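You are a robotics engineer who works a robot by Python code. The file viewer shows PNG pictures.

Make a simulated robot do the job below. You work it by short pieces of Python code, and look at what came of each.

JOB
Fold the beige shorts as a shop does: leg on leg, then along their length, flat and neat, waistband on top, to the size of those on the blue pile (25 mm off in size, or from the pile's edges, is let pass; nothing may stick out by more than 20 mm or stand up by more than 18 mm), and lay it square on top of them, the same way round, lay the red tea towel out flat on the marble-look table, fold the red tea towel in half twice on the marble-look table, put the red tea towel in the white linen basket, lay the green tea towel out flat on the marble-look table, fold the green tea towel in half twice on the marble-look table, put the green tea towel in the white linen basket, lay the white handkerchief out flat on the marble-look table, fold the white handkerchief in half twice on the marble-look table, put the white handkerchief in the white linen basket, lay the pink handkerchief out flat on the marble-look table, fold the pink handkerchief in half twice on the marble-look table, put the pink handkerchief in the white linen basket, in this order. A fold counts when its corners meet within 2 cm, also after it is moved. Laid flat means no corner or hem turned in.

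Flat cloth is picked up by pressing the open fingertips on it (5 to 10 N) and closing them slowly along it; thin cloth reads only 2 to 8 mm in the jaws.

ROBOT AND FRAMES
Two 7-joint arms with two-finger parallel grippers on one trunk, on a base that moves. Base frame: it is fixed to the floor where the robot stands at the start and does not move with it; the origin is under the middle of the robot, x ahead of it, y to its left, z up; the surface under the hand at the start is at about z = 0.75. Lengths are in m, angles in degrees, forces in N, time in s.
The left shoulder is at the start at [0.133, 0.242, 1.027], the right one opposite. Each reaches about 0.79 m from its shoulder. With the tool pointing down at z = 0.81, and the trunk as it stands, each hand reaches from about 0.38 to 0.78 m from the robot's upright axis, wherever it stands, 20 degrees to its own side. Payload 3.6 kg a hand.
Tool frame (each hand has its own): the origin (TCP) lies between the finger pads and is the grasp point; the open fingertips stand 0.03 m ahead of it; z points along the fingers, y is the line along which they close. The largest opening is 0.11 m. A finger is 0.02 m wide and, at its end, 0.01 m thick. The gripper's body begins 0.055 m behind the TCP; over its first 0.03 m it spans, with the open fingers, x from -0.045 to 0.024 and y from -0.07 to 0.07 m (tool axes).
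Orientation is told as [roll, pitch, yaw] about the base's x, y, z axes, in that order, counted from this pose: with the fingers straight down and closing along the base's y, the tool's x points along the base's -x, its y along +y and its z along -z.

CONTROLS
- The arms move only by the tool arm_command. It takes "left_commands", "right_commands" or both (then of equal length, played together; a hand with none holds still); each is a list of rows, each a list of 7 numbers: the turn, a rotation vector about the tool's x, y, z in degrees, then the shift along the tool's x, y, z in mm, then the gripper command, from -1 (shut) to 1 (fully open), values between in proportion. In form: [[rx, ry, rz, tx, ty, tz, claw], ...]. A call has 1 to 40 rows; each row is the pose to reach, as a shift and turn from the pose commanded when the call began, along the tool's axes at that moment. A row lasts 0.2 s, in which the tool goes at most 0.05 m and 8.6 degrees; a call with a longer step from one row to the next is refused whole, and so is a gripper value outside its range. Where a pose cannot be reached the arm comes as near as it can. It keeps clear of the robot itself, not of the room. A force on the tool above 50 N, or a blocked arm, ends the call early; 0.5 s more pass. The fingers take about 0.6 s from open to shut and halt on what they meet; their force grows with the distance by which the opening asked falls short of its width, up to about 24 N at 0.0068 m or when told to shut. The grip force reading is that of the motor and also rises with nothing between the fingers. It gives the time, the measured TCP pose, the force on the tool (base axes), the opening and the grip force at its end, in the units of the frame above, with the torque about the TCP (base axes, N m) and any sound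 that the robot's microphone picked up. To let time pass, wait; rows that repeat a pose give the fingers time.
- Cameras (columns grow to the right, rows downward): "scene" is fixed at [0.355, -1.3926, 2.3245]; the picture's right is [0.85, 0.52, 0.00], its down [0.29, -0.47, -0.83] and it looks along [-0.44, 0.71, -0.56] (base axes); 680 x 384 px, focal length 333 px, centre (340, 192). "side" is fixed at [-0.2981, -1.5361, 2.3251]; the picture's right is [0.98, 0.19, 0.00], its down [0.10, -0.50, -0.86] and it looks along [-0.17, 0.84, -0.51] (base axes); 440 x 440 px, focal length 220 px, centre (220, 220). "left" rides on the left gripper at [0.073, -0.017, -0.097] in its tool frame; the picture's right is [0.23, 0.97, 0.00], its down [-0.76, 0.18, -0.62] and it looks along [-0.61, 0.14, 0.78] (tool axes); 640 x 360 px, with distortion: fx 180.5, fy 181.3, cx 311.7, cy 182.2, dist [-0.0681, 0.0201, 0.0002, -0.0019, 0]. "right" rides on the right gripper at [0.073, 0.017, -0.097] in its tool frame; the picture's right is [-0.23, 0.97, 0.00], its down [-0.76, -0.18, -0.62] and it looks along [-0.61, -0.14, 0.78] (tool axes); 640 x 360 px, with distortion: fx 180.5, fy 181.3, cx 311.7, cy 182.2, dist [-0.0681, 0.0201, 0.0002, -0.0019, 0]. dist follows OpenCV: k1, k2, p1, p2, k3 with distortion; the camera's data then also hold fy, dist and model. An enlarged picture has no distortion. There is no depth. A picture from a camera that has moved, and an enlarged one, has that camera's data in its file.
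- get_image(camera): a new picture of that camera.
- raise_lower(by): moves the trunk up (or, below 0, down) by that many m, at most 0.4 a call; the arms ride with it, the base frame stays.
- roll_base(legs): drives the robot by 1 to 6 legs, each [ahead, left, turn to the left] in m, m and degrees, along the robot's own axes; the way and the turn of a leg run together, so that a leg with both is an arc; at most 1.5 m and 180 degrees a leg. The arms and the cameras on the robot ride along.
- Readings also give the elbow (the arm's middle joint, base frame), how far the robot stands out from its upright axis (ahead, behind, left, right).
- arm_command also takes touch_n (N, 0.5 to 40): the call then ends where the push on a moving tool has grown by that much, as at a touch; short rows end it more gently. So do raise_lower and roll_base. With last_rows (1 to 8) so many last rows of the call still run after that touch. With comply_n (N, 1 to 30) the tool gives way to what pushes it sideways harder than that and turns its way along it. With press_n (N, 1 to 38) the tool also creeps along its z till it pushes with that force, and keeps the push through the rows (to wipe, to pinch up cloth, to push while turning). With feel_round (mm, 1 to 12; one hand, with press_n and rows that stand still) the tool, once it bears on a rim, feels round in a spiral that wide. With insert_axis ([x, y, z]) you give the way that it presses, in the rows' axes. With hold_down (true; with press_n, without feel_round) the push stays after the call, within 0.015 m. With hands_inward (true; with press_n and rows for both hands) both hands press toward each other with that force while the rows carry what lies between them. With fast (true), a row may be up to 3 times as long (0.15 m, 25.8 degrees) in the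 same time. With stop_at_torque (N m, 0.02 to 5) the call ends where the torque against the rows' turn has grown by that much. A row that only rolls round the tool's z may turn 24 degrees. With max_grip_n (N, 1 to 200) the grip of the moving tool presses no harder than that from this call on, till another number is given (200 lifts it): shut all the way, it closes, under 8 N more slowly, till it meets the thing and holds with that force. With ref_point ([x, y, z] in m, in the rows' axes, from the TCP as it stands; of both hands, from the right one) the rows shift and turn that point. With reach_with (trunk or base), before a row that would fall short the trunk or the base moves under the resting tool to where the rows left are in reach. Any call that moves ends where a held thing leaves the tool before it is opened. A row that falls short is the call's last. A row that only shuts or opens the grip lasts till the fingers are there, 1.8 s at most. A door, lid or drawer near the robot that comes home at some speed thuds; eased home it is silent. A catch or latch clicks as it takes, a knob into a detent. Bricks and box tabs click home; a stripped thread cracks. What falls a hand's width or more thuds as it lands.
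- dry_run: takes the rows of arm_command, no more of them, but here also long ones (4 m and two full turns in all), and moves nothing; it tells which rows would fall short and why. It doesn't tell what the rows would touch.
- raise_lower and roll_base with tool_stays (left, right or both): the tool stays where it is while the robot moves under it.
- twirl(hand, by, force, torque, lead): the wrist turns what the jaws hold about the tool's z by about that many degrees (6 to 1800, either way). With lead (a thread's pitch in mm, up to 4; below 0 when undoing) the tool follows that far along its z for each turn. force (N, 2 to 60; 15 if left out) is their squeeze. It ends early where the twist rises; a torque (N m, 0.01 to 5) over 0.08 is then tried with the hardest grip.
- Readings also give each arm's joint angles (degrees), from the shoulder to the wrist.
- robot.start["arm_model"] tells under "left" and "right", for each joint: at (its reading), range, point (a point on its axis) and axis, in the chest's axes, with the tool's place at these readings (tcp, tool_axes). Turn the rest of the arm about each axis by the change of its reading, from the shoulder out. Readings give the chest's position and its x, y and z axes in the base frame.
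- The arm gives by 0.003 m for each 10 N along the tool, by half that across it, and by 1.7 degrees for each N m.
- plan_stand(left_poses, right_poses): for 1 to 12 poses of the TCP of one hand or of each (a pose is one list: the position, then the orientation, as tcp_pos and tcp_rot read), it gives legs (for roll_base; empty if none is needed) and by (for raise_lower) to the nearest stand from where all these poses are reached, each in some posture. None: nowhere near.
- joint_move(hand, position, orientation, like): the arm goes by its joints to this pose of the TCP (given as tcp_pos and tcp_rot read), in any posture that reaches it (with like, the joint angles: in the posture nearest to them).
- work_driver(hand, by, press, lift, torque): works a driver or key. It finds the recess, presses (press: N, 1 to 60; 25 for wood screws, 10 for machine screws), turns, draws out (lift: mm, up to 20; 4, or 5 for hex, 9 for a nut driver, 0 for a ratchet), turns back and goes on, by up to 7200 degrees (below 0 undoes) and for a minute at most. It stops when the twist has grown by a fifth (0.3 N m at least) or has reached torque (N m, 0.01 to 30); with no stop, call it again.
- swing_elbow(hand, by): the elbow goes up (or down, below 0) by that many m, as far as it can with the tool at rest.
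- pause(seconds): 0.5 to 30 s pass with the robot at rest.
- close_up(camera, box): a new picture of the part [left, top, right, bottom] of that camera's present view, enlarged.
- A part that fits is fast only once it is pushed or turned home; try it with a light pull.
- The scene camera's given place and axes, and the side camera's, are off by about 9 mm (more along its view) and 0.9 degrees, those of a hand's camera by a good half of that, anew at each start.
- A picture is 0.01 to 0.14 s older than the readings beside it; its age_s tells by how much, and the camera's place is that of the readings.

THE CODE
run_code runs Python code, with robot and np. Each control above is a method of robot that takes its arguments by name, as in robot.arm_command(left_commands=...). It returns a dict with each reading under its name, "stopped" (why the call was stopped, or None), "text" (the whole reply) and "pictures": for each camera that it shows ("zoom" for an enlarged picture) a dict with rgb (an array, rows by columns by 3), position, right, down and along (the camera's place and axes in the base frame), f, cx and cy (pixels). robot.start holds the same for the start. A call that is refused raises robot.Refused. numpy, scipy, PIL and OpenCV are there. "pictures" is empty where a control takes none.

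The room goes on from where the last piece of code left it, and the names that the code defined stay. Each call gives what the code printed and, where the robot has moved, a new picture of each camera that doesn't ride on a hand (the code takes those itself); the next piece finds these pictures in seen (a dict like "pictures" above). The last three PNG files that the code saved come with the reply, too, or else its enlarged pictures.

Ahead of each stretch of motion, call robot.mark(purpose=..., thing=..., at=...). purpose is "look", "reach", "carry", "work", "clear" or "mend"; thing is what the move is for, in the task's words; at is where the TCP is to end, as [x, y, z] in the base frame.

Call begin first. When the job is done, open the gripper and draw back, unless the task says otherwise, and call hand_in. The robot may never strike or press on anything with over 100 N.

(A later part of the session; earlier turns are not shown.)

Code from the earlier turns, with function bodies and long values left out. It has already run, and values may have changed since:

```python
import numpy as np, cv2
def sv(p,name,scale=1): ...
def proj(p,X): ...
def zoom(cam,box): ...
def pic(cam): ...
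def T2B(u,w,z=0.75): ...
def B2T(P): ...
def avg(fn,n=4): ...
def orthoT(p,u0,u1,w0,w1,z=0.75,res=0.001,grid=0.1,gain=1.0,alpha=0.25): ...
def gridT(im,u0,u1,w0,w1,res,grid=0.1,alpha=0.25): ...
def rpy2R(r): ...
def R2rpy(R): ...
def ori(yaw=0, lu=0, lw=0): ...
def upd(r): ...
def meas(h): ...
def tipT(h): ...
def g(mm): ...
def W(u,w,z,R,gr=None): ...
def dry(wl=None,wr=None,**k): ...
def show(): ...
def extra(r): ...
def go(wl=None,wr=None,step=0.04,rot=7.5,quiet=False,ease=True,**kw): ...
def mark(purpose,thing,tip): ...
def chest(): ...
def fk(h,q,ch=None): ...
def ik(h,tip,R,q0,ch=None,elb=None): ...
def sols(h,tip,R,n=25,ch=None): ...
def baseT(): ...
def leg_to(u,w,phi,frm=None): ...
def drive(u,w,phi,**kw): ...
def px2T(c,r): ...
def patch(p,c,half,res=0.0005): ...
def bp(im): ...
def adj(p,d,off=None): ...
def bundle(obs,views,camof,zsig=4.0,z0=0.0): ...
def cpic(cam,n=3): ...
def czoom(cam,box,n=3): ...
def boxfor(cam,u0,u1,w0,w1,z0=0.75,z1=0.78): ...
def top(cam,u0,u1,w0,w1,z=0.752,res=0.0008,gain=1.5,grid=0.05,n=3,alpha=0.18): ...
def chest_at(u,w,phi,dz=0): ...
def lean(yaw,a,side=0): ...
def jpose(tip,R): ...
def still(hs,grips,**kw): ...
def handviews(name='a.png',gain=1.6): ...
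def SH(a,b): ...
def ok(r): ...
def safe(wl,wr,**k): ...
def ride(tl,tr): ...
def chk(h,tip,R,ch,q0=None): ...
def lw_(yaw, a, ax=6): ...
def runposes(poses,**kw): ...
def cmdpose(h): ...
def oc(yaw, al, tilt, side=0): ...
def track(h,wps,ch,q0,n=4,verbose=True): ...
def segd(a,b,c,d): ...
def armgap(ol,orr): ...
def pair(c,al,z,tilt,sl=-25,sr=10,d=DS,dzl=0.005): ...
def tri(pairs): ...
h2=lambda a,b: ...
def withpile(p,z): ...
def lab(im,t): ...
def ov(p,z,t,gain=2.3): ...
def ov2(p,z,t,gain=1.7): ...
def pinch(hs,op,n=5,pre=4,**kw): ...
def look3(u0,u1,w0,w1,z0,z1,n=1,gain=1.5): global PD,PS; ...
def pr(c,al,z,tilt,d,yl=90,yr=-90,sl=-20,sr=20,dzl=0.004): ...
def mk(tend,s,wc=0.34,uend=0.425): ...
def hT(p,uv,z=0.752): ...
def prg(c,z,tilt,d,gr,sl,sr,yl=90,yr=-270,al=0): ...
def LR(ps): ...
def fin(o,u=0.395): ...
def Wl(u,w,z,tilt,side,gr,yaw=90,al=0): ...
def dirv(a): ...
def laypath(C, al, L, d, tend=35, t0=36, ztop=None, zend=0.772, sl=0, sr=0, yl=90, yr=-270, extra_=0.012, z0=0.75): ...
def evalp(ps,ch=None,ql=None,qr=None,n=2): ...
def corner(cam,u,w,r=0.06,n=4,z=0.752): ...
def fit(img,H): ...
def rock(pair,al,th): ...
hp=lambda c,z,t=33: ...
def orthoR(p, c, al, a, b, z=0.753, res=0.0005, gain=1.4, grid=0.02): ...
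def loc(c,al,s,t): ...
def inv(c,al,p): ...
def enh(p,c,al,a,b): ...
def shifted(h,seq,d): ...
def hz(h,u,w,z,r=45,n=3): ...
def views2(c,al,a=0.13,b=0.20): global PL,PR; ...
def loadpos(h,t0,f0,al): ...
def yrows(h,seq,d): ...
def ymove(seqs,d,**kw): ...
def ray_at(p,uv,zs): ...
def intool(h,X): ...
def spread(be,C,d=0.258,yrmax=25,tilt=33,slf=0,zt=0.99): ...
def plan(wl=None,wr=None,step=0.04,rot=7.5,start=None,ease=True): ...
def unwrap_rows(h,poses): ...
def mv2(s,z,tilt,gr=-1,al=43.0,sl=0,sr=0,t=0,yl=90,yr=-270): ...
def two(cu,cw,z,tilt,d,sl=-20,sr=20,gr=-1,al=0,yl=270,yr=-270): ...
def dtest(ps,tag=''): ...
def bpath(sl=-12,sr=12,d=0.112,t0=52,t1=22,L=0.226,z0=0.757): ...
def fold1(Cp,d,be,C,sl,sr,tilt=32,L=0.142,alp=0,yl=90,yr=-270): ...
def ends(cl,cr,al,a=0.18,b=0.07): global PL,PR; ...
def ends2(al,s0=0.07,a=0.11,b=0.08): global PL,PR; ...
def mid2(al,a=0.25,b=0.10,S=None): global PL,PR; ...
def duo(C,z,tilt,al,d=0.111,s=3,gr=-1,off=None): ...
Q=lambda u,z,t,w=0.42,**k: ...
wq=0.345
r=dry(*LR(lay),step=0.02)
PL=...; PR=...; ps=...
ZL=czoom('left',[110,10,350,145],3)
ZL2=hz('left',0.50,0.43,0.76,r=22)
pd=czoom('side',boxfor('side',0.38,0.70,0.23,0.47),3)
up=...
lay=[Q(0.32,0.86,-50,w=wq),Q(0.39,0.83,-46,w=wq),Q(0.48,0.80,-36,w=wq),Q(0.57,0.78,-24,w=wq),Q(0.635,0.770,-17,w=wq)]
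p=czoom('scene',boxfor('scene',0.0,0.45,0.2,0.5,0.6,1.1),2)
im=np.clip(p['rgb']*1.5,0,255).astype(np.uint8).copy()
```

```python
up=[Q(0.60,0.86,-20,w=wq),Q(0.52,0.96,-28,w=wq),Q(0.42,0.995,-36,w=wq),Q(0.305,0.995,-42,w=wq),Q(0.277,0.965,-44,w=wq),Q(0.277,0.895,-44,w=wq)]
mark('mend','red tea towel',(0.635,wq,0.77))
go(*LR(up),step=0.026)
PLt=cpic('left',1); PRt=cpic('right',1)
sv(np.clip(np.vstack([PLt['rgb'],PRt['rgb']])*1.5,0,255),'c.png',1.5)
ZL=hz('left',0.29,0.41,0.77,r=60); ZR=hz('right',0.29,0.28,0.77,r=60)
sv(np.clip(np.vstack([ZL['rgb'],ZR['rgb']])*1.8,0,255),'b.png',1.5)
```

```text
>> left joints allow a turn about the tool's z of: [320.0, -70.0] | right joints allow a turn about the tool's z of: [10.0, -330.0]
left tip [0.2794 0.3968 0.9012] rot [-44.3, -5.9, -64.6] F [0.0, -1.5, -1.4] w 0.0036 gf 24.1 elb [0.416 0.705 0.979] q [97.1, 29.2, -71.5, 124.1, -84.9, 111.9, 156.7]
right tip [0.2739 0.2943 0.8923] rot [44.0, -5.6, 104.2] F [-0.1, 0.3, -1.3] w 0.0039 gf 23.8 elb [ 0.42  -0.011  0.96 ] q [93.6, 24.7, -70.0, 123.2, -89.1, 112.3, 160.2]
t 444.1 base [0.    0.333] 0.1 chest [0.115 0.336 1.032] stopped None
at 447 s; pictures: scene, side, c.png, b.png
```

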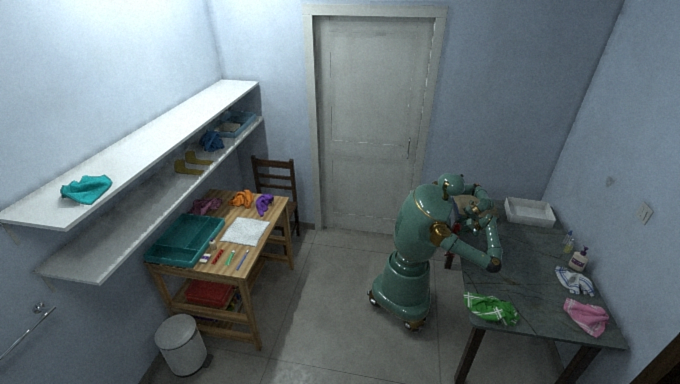

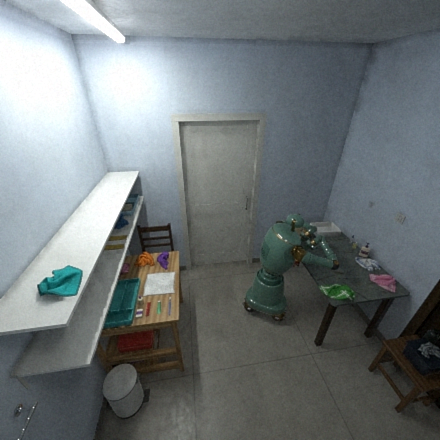

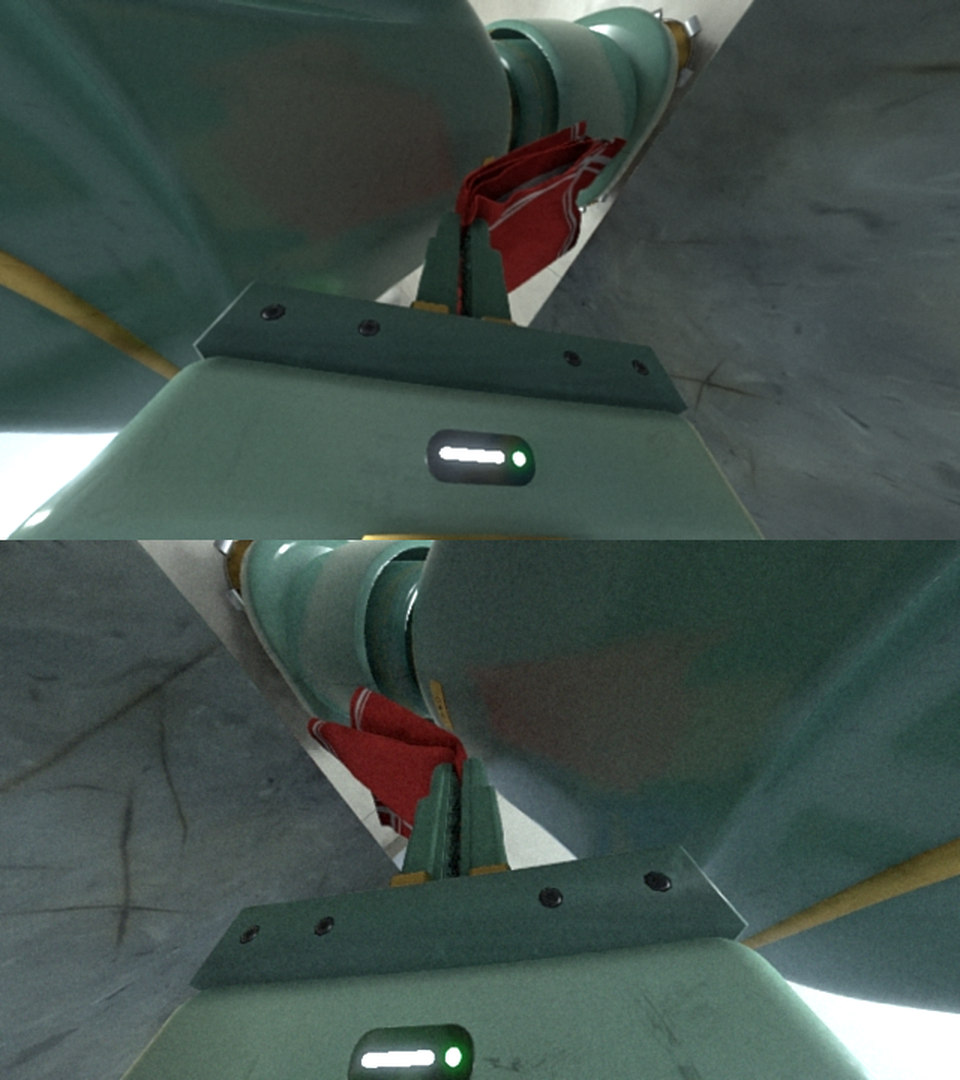

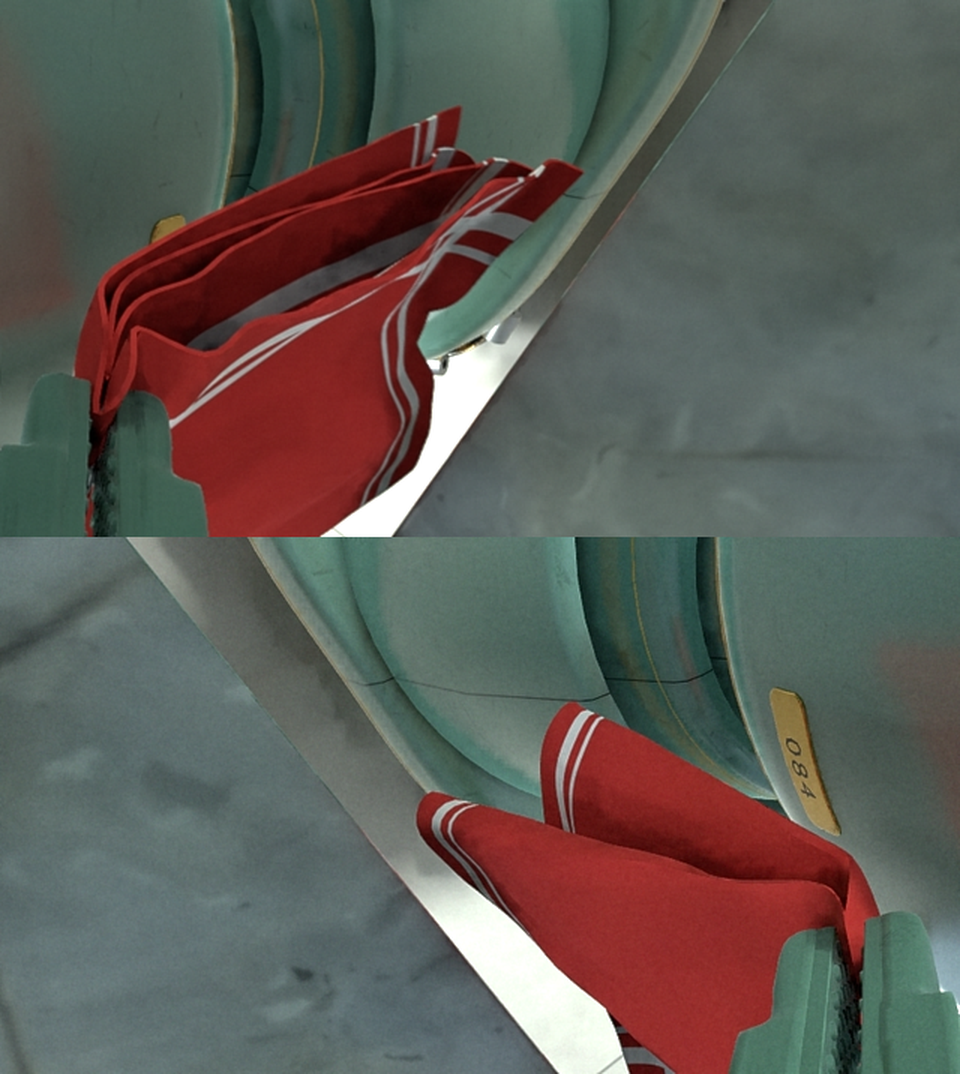

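```python
lay=[Q(0.315,0.85,-48,w=wq),Q(0.385,0.815,-46,w=wq),Q(0.48,0.792,-38,w=wq),Q(0.56,0.778,-27,w=wq),Q(0.625,0.770,-19,w=wq)]
r=dry(*LR(lay),step=0.02)
def pk(cc,al=0,hem=-1,L=0.09):
    global PL,PR,ZL,ZR,ps
    PL=cpic('left',3); PR=cpic('right',3); cc=np.array(cc)
    sv(np.hstack([orthoR(PL,cc,al,0.15,0.11,z=0.759,res=0.0004),orthoR(PR,cc,al,0.15,0.11,z=0.753,res=0.0004)]),'a.png',1.2)
    ZL=hz('left',*loc(cc,al,hem*L*1000,72),0.76,r=35); ZR=hz('right',*loc(cc,al,hem*L*1000,-65),0.755,r=35)
    sv(np.clip(np.vstack([ZL['rgb'],ZR['rgb']])*1.8,0,255),'b.png',1.5)
    ps=czoom('scene',boxfor('scene',cc[0]-0.15,cc[0]+0.15,cc[1]-0.12,cc[1]+0.12),3); sv(np.clip(ps['rgb']*1.6,0,255),'c.png',2)
if ok(r):
    go(*LR(lay),step=0.02); pk((0.515,wq))
```

```text
dry 21 rows: every row is in reach
  >> left joints allow a turn about the tool's z of: [260.0, -90.0] | right joints allow a turn about the tool's z of: [80.0, -260.0]
left tip [0.6267 0.3968 0.775 ] rot [-19.4, -7.5, -67.3] F [-0.3, -0.5, -0.6] w 0.0036 gf 24.1 elb [0.446 0.569 1.012] q [106.7, 3.7, -98.3, 39.0, -105.5, 115.7, 87.6]
right tip [0.6232 0.2946 0.7689] rot [19.1, -7.7, 107.3] F [-0.1, 0.4, -0.8] w 0.0039 gf 23.6 elb [0.445 0.117 1.007] q [105.6, 1.1, -96.9, 37.6, -106.7, 115.0, 89.2]
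t 451.2 base [0.    0.333] 0.1 chest [0.116 0.336 1.032] stopped None
at 451 s; pictures: scene, side, a.png, b.png, c.png
```

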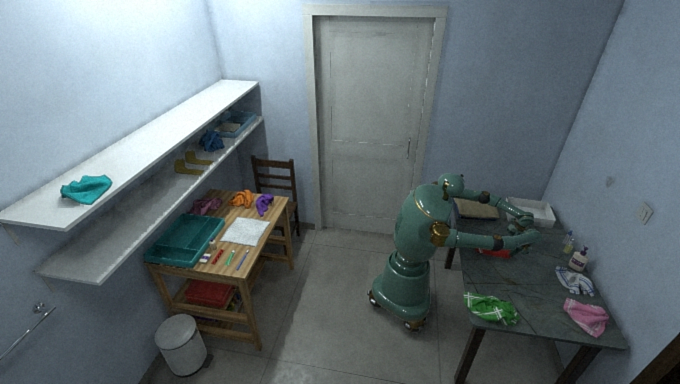

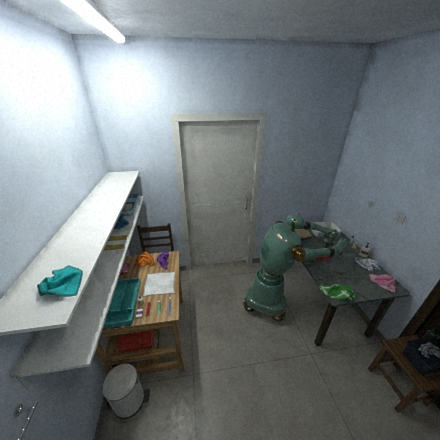

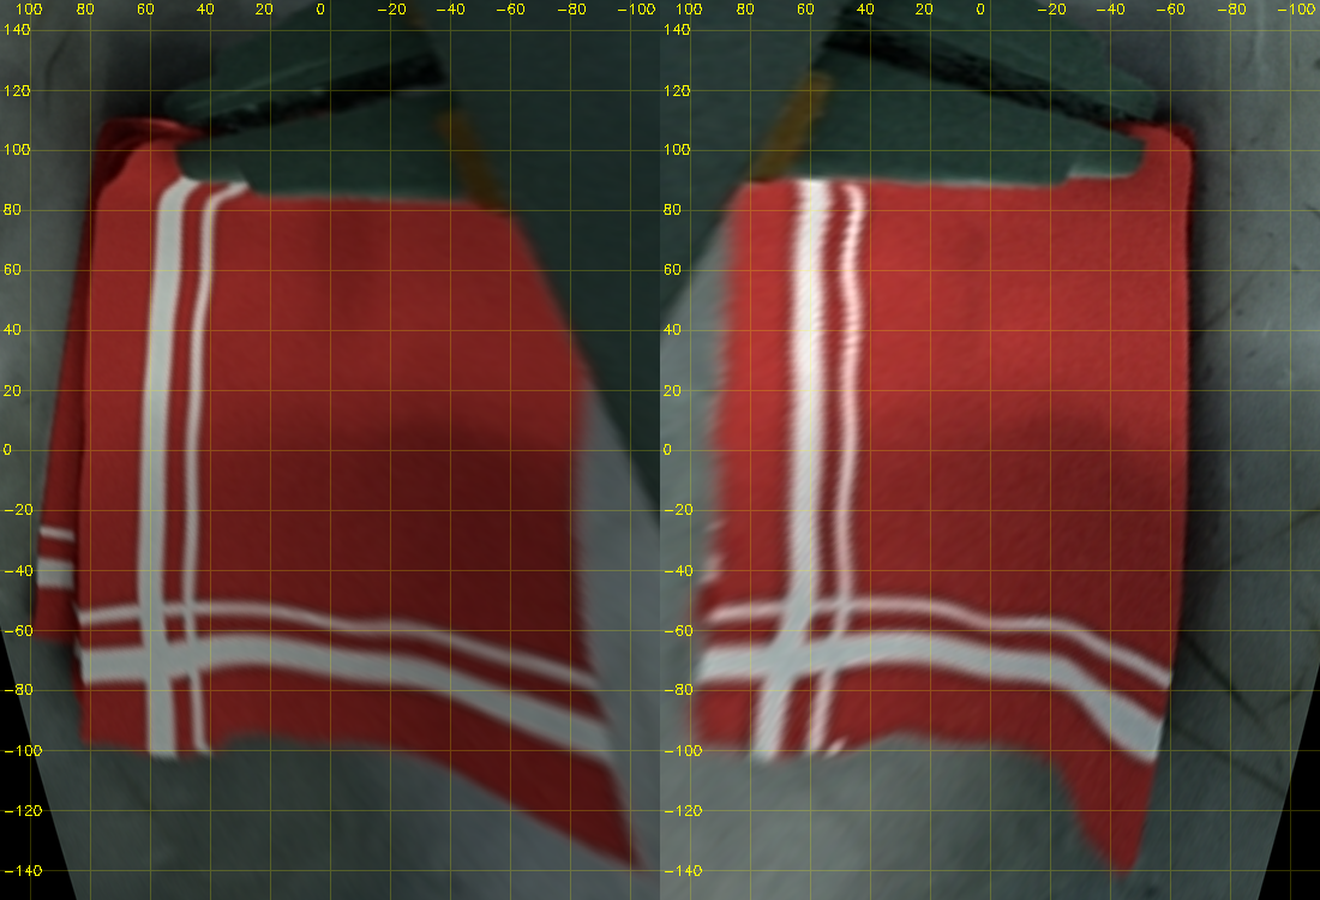

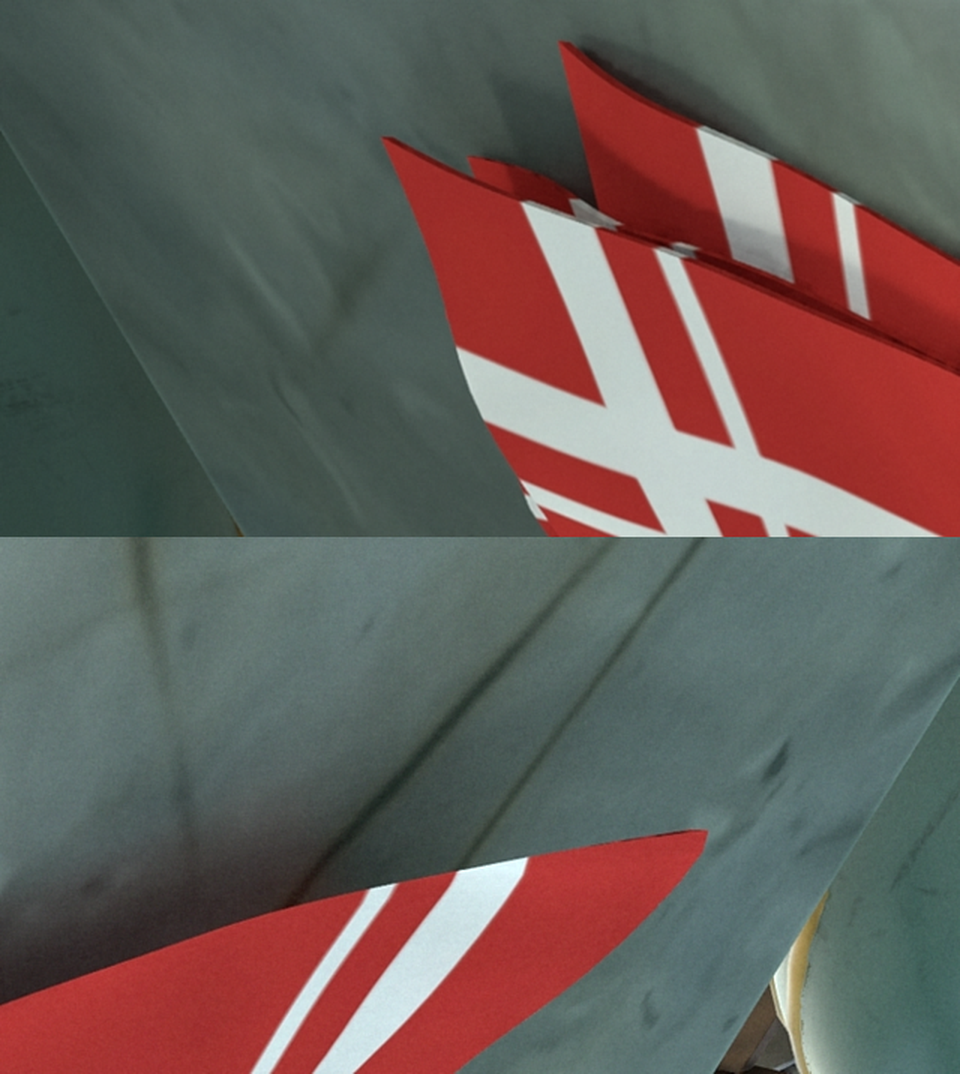

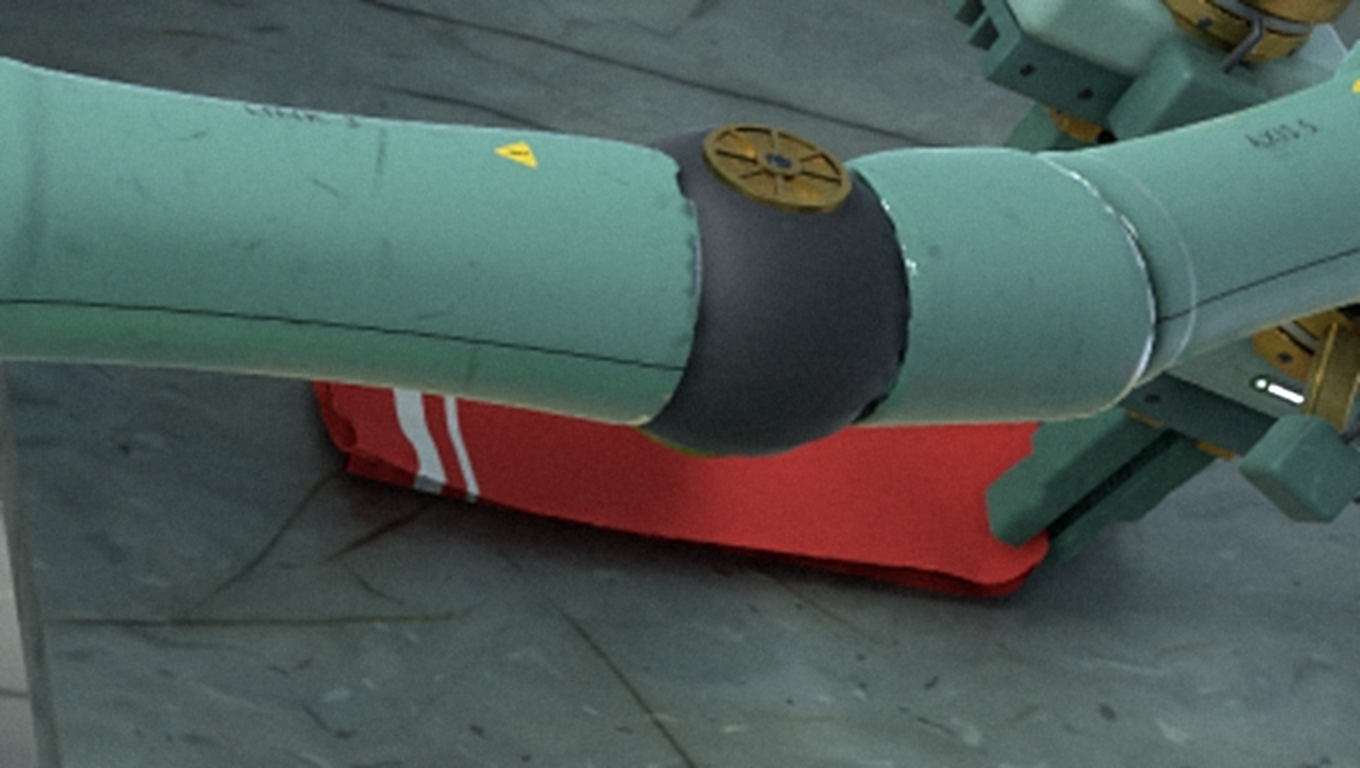

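```python
a=czoom('left',[255,85,355,141],4); sv(np.clip(a['rgb']*2.6,0,255),'a.png',2)
b=czoom('left',[110,10,350,145],3); sv(np.clip(b['rgb']*2.2,0,255),'b.png',2)
```

```text
at 451 s; pictures: a.png, b.png
```

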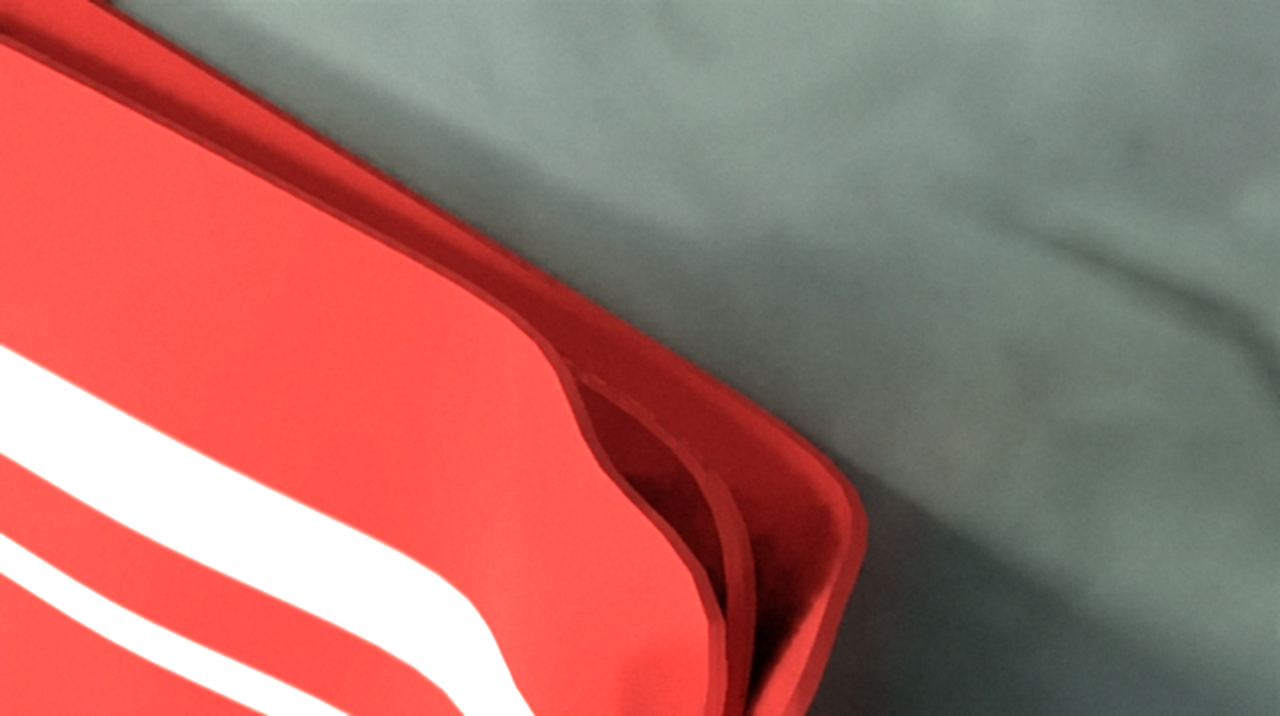

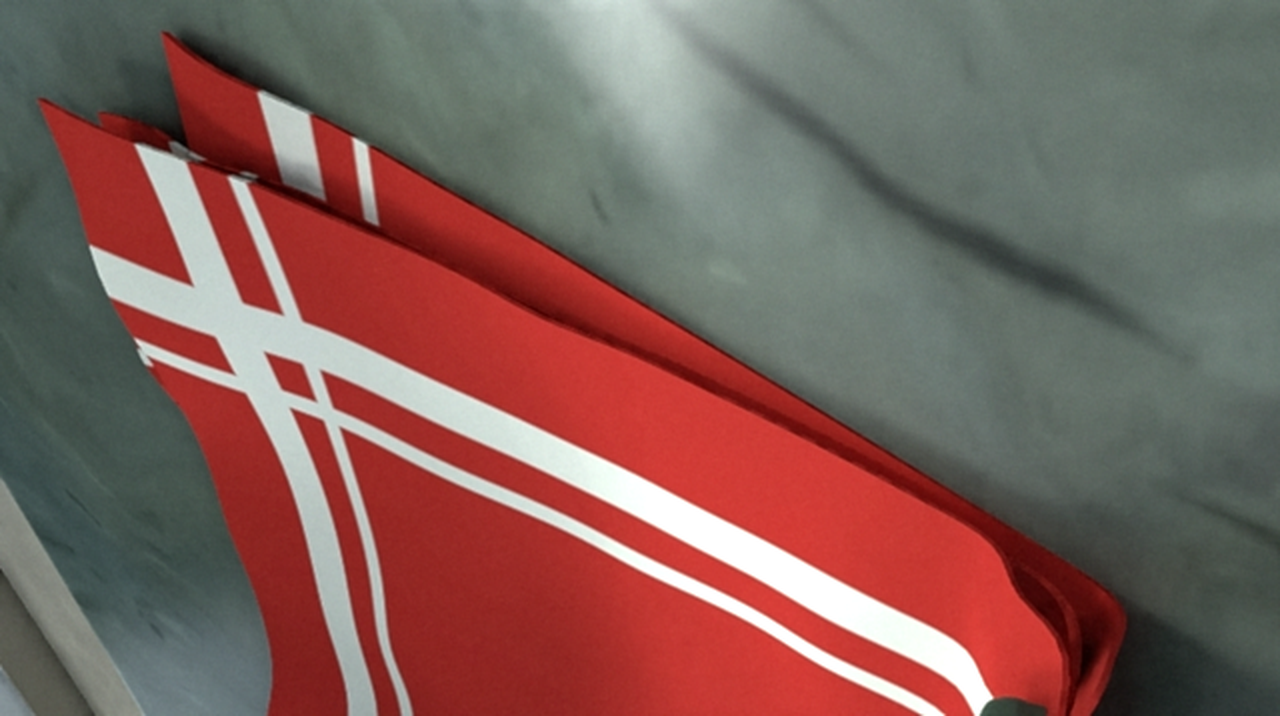

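```python
rel=[Q(0.637,0.767,-14,w=wq,gr=g(22)),Q(0.662,0.770,-8,w=wq,gr=g(22)),Q(0.655,0.82,-2,w=wq,gr=g(30),s=5)]
A_,B_=LR(rel)
A_+=[W(0.58,0.42,0.835,oc(270,0,0,-3),g(40)),W(0.50,0.43,0.83,oc(270,0,0,-3),g(46))]
B_+=[W(0.60,0.28,0.835,oc(-270,0,0,3),g(40)),W(0.54,0.27,0.83,oc(-270,0,0,3),g(46))]
r=dry(A_,B_)
if ok(r):
    mark('clear','red tea towel',(0.655,wq,0.82))
    still(['left','right'],[g(22)]*2)
    go(A_[:3],B_[:3],step=0.02,quiet=True); go(A_[3:],B_[3:],step=0.035); pk((0.53,wq),L=0.09)
    ZL=hz('left',0.53,0.42,0.76,r=75); sv(np.clip(ZL['rgb']*1.9,0,255),'b.png',2)
```

```text
dry 8 rows: every row is in reach
  >> left_mean force: [-0.26, -0.5, -0.66] | right_mean force: [-0.01, 0.35, -0.8] | left joints allow a turn about the tool's z of: [260.0, -90.0] | right joints allow a turn about the tool's z of: [80.0, -260.0]
  >> left joints allow a turn about the tool's z of: [270.0, -70.0] | right joints allow a turn about the tool's z of: [70.0, -280.0]
  >> left joints allow a turn about the tool's z of: [310.0, -60.0] | right joints allow a turn about the tool's z of: [70.0, -300.0]
left tip [0.4999 0.43   0.8305] rot [0.1, -3.0, -69.9] F [-0.3, -0.1, -0.5] w 0.0449 gf 0.0 elb [0.413 0.718 1.053] q [114.0, 32.0, -92.1, 110.6, -117.6, 104.1, 135.8]
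right tip [0.5388 0.2704 0.83  ] rot [-0.4, -3.6, 110.1] F [0.2, 0.3, -0.6] w 0.0449 gf 0.0 elb [ 0.428 -0.011  1.046] q [112.3, 24.9, -90.6, 98.6, -119.1, 105.2, 130.3]
t 455.3 base [0.    0.333] 0.1 chest [0.115 0.336 1.033] stopped None
at 455 s; pictures: scene, side, a.png, c.png, b.png
```

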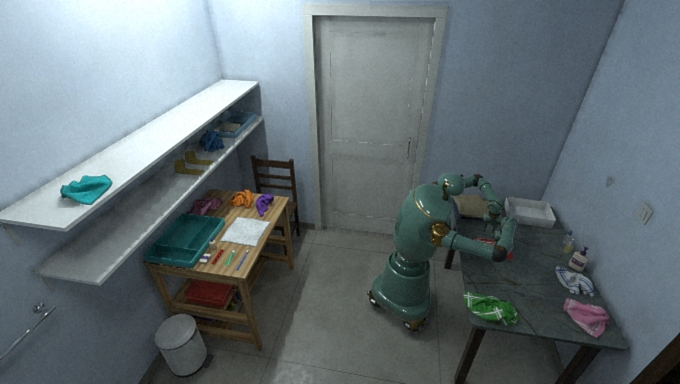

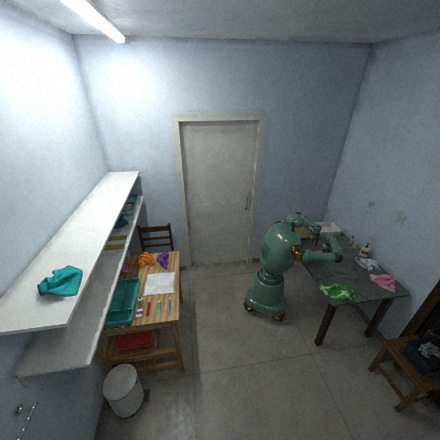

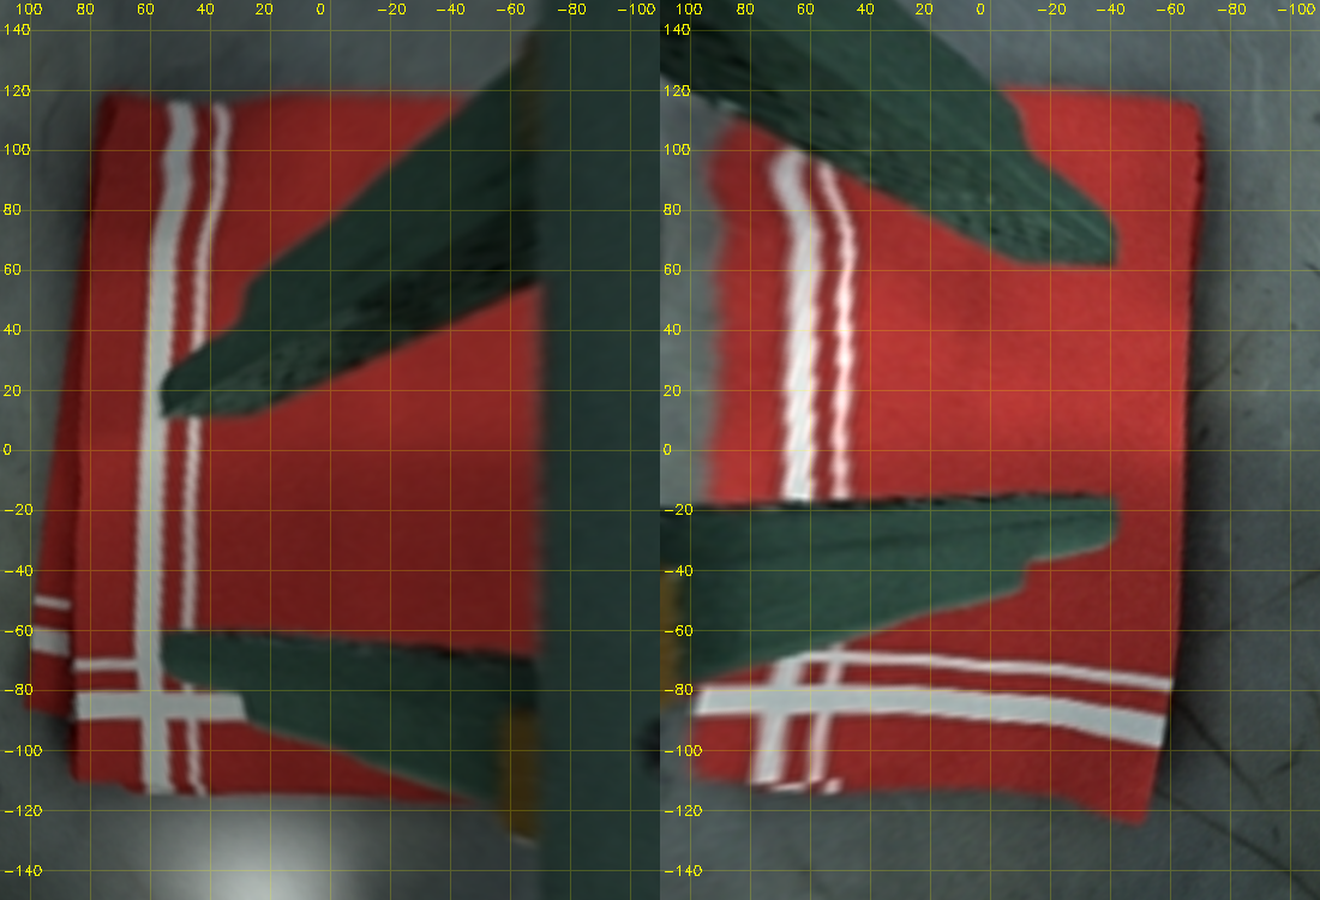

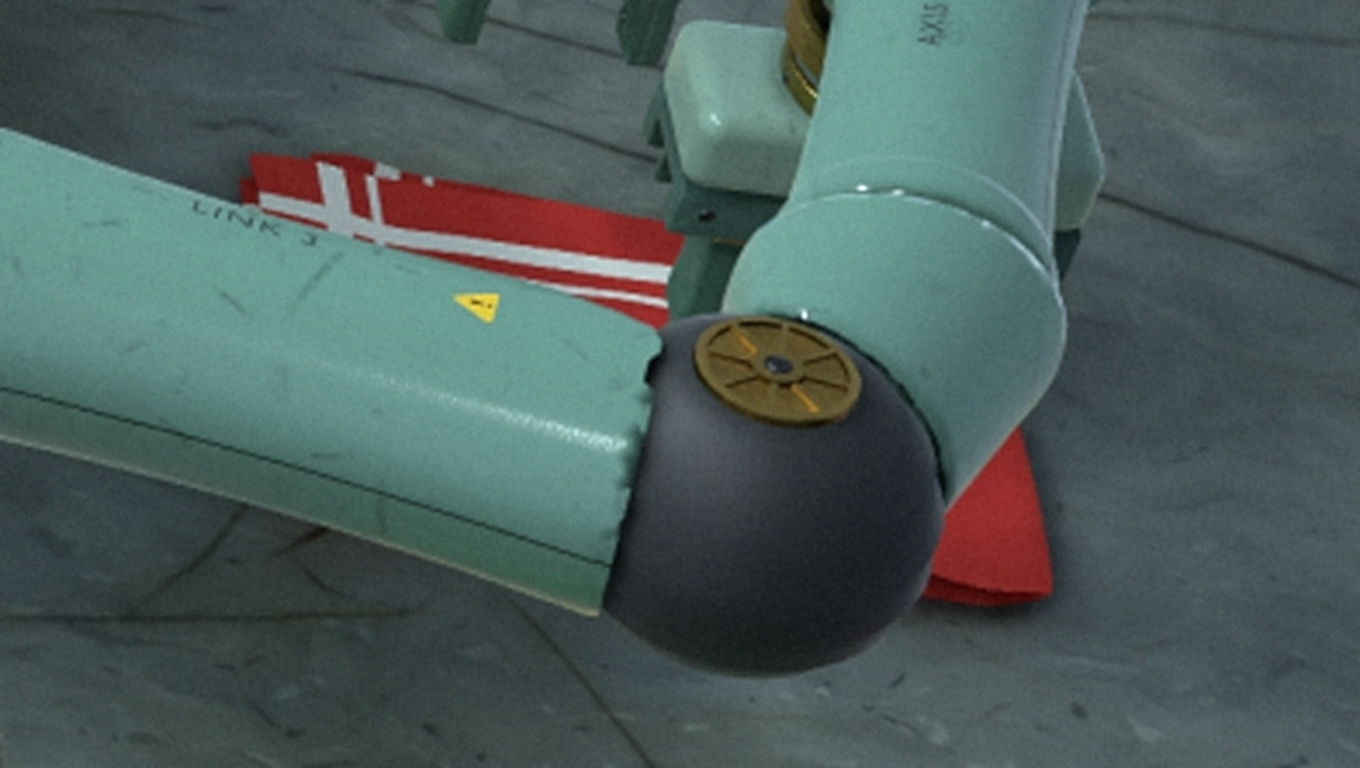

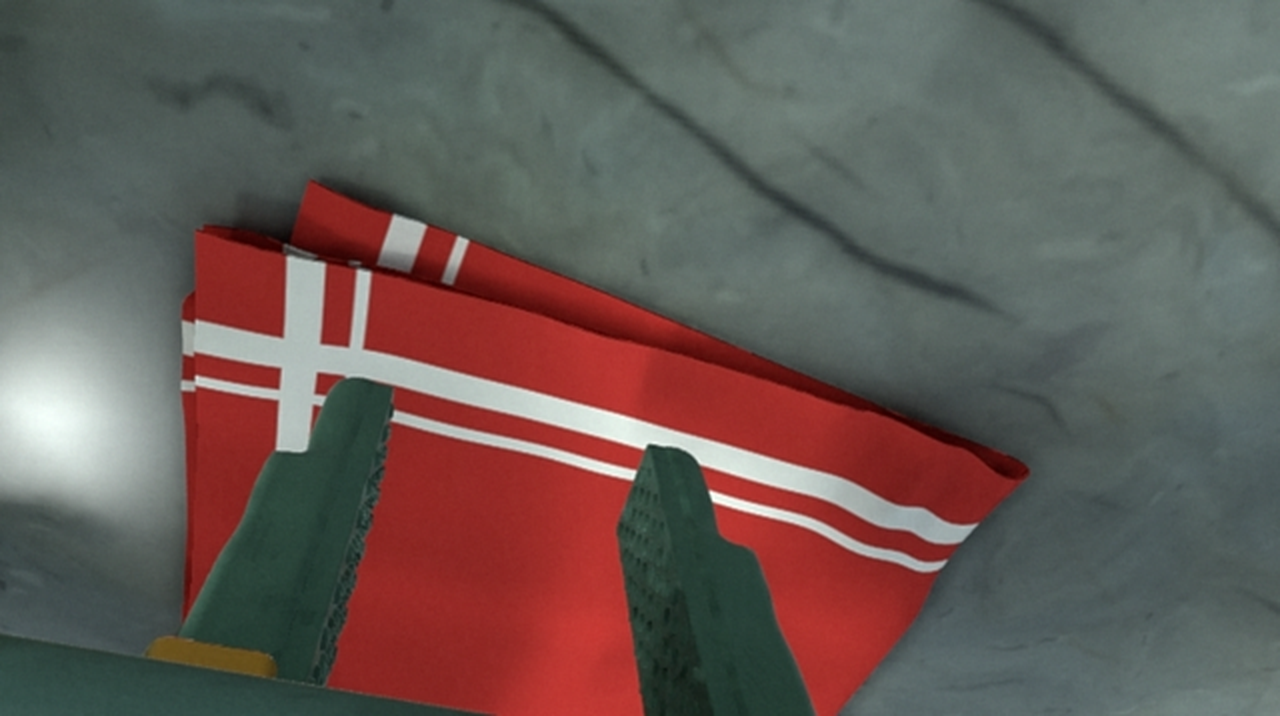

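```python
cb=hT(ZL,(311,181),0.757); ct=hT(ZL,(197,229),0.762); eu=hT(ZL,(330,260),0.761); print(cb,ct,eu)
pl=np.array([cb[0]+0.010,cb[1]+0.0025]); RLs=oc(270,0,0,5); RRs=oc(-270,0,0,0)
mark('mend','red tea towel',(*pl,0.757))
go([W(pl[0]+0.01,pl[1],0.79,RLs,g(14)),W(*pl,0.7615,RLs,-1)],[W(0.52,0.298,0.795,RRs,g(85)),W(0.515,0.300,0.762,RRs,g(85))],step=0.025,quiet=True)
still(['right'],[g(85)]*4,press_n=4,hold_down=True); show()
ZL=czoom('left',[230,60,400,156],3); sv(np.clip(ZL['rgb']*2,0,255),'a.png',2)
```

```text
[0.44499933 0.44619414 0.757     ] [0.42120749 0.43104897 0.762     ] [0.45130491 0.43106638 0.761     ]
  >> left joints allow a turn about the tool's z of: [330.0, -50.0] | right joints allow a turn about the tool's z of: [50.0, -320.0]
  >> left_mean force: [-0.7, 0.02, -0.55] | right_mean force: [0.15, 0.25, -0.56] | right_still pressing with: 4 | right joints allow a turn about the tool's z of: [50.0, -320.0]
left tip [0.454  0.4486 0.7611] rot [-0.1, 4.9, -70.3] F [-0.8, 0.0, -0.5] w 0.0 gf 18.8 elb [0.416 0.713 1.025] q [109.2, 30.9, -99.7, 118.9, -127.0, 104.5, 145.2]
right tip [0.5151 0.2997 0.7552] rot [0.2, 0.2, 110.1] F [0.1, 0.4, -0.5] w 0.0848 gf 0.0 elb [0.437 0.023 1.007] q [105.2, 18.4, -95.3, 98.3, -125.5, 101.7, 138.5]
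t 458.2 base [0.    0.333] 0.1 chest [0.115 0.336 1.033] stopped None
at 458 s; pictures: scene, side, a.png
```

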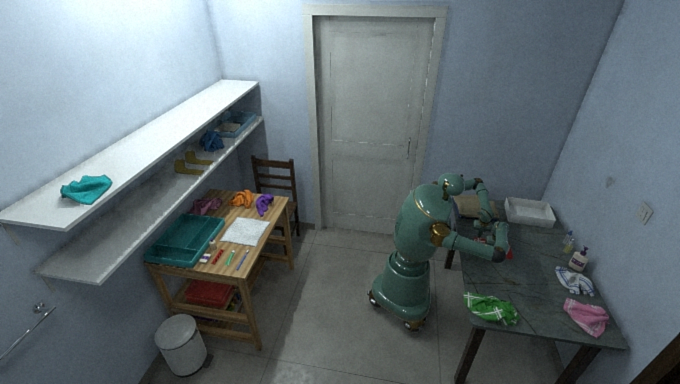

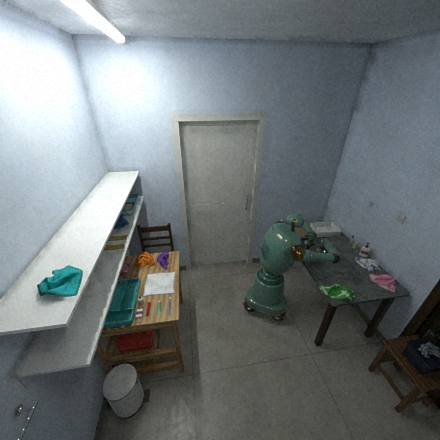

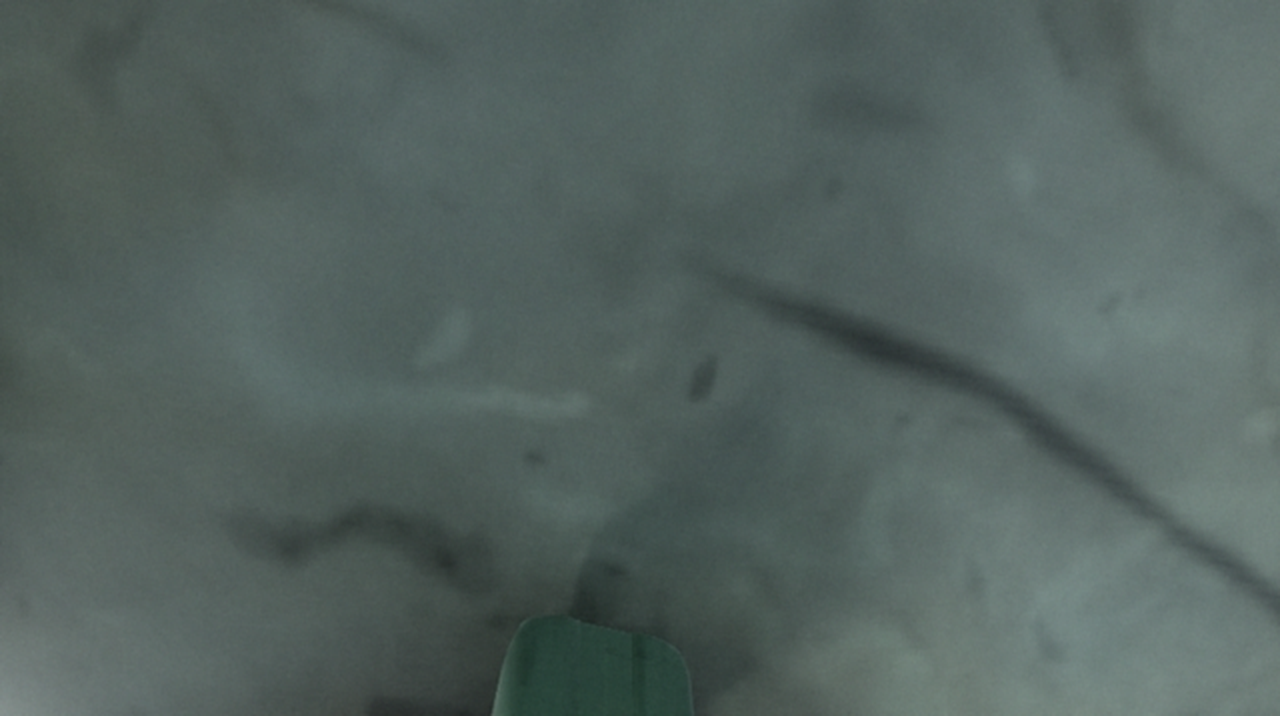

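```python
r=upd(robot.arm_command(left_commands=[[0,0,0,0,0,0,-1]]*4,right_commands=[[0,0,0,0,0,0,g(85)]]*4,press_n=3.5)); extra(r); show()
ZL=czoom('left',[220,110,400,211],3); sv(np.clip(ZL['rgb']*2,0,255),'a.png',2)
zs=corner('scene',0.45,0.44,0.04); sv(np.clip(zs['rgb']*1.7,0,255),'b.png',1.5)
```

```text
>> left_mean force: [-0.54, 0.06, -0.48] | right_mean force: [0.14, -0.04, 1.87] | left joints allow a turn about the tool's z of: [330.0, -50.0] | right joints allow a turn about the tool's z of: [50.0, -320.0]
left tip [0.454  0.4487 0.7558] rot [-0.1, 4.9, -70.3] F [-0.3, 0.0, 0.7] w 0.0 gf 19.4 elb [0.416 0.713 1.022] q [108.5, 31.0, -100.1, 118.8, -127.6, 104.0, 145.3]
right tip [0.5149 0.2996 0.7514] rot [0.0, 0.1, 110.1] F [0.2, -0.1, 3.8] w 0.0848 gf 0.0 elb [0.437 0.023 1.004] q [104.7, 18.4, -95.5, 98.2, -125.9, 101.3, 138.7]
t 459.6 base [0.    0.333] 0.1 chest [0.115 0.336 1.033] stopped None
at 460 s; pictures: scene, side, a.png, b.png
```

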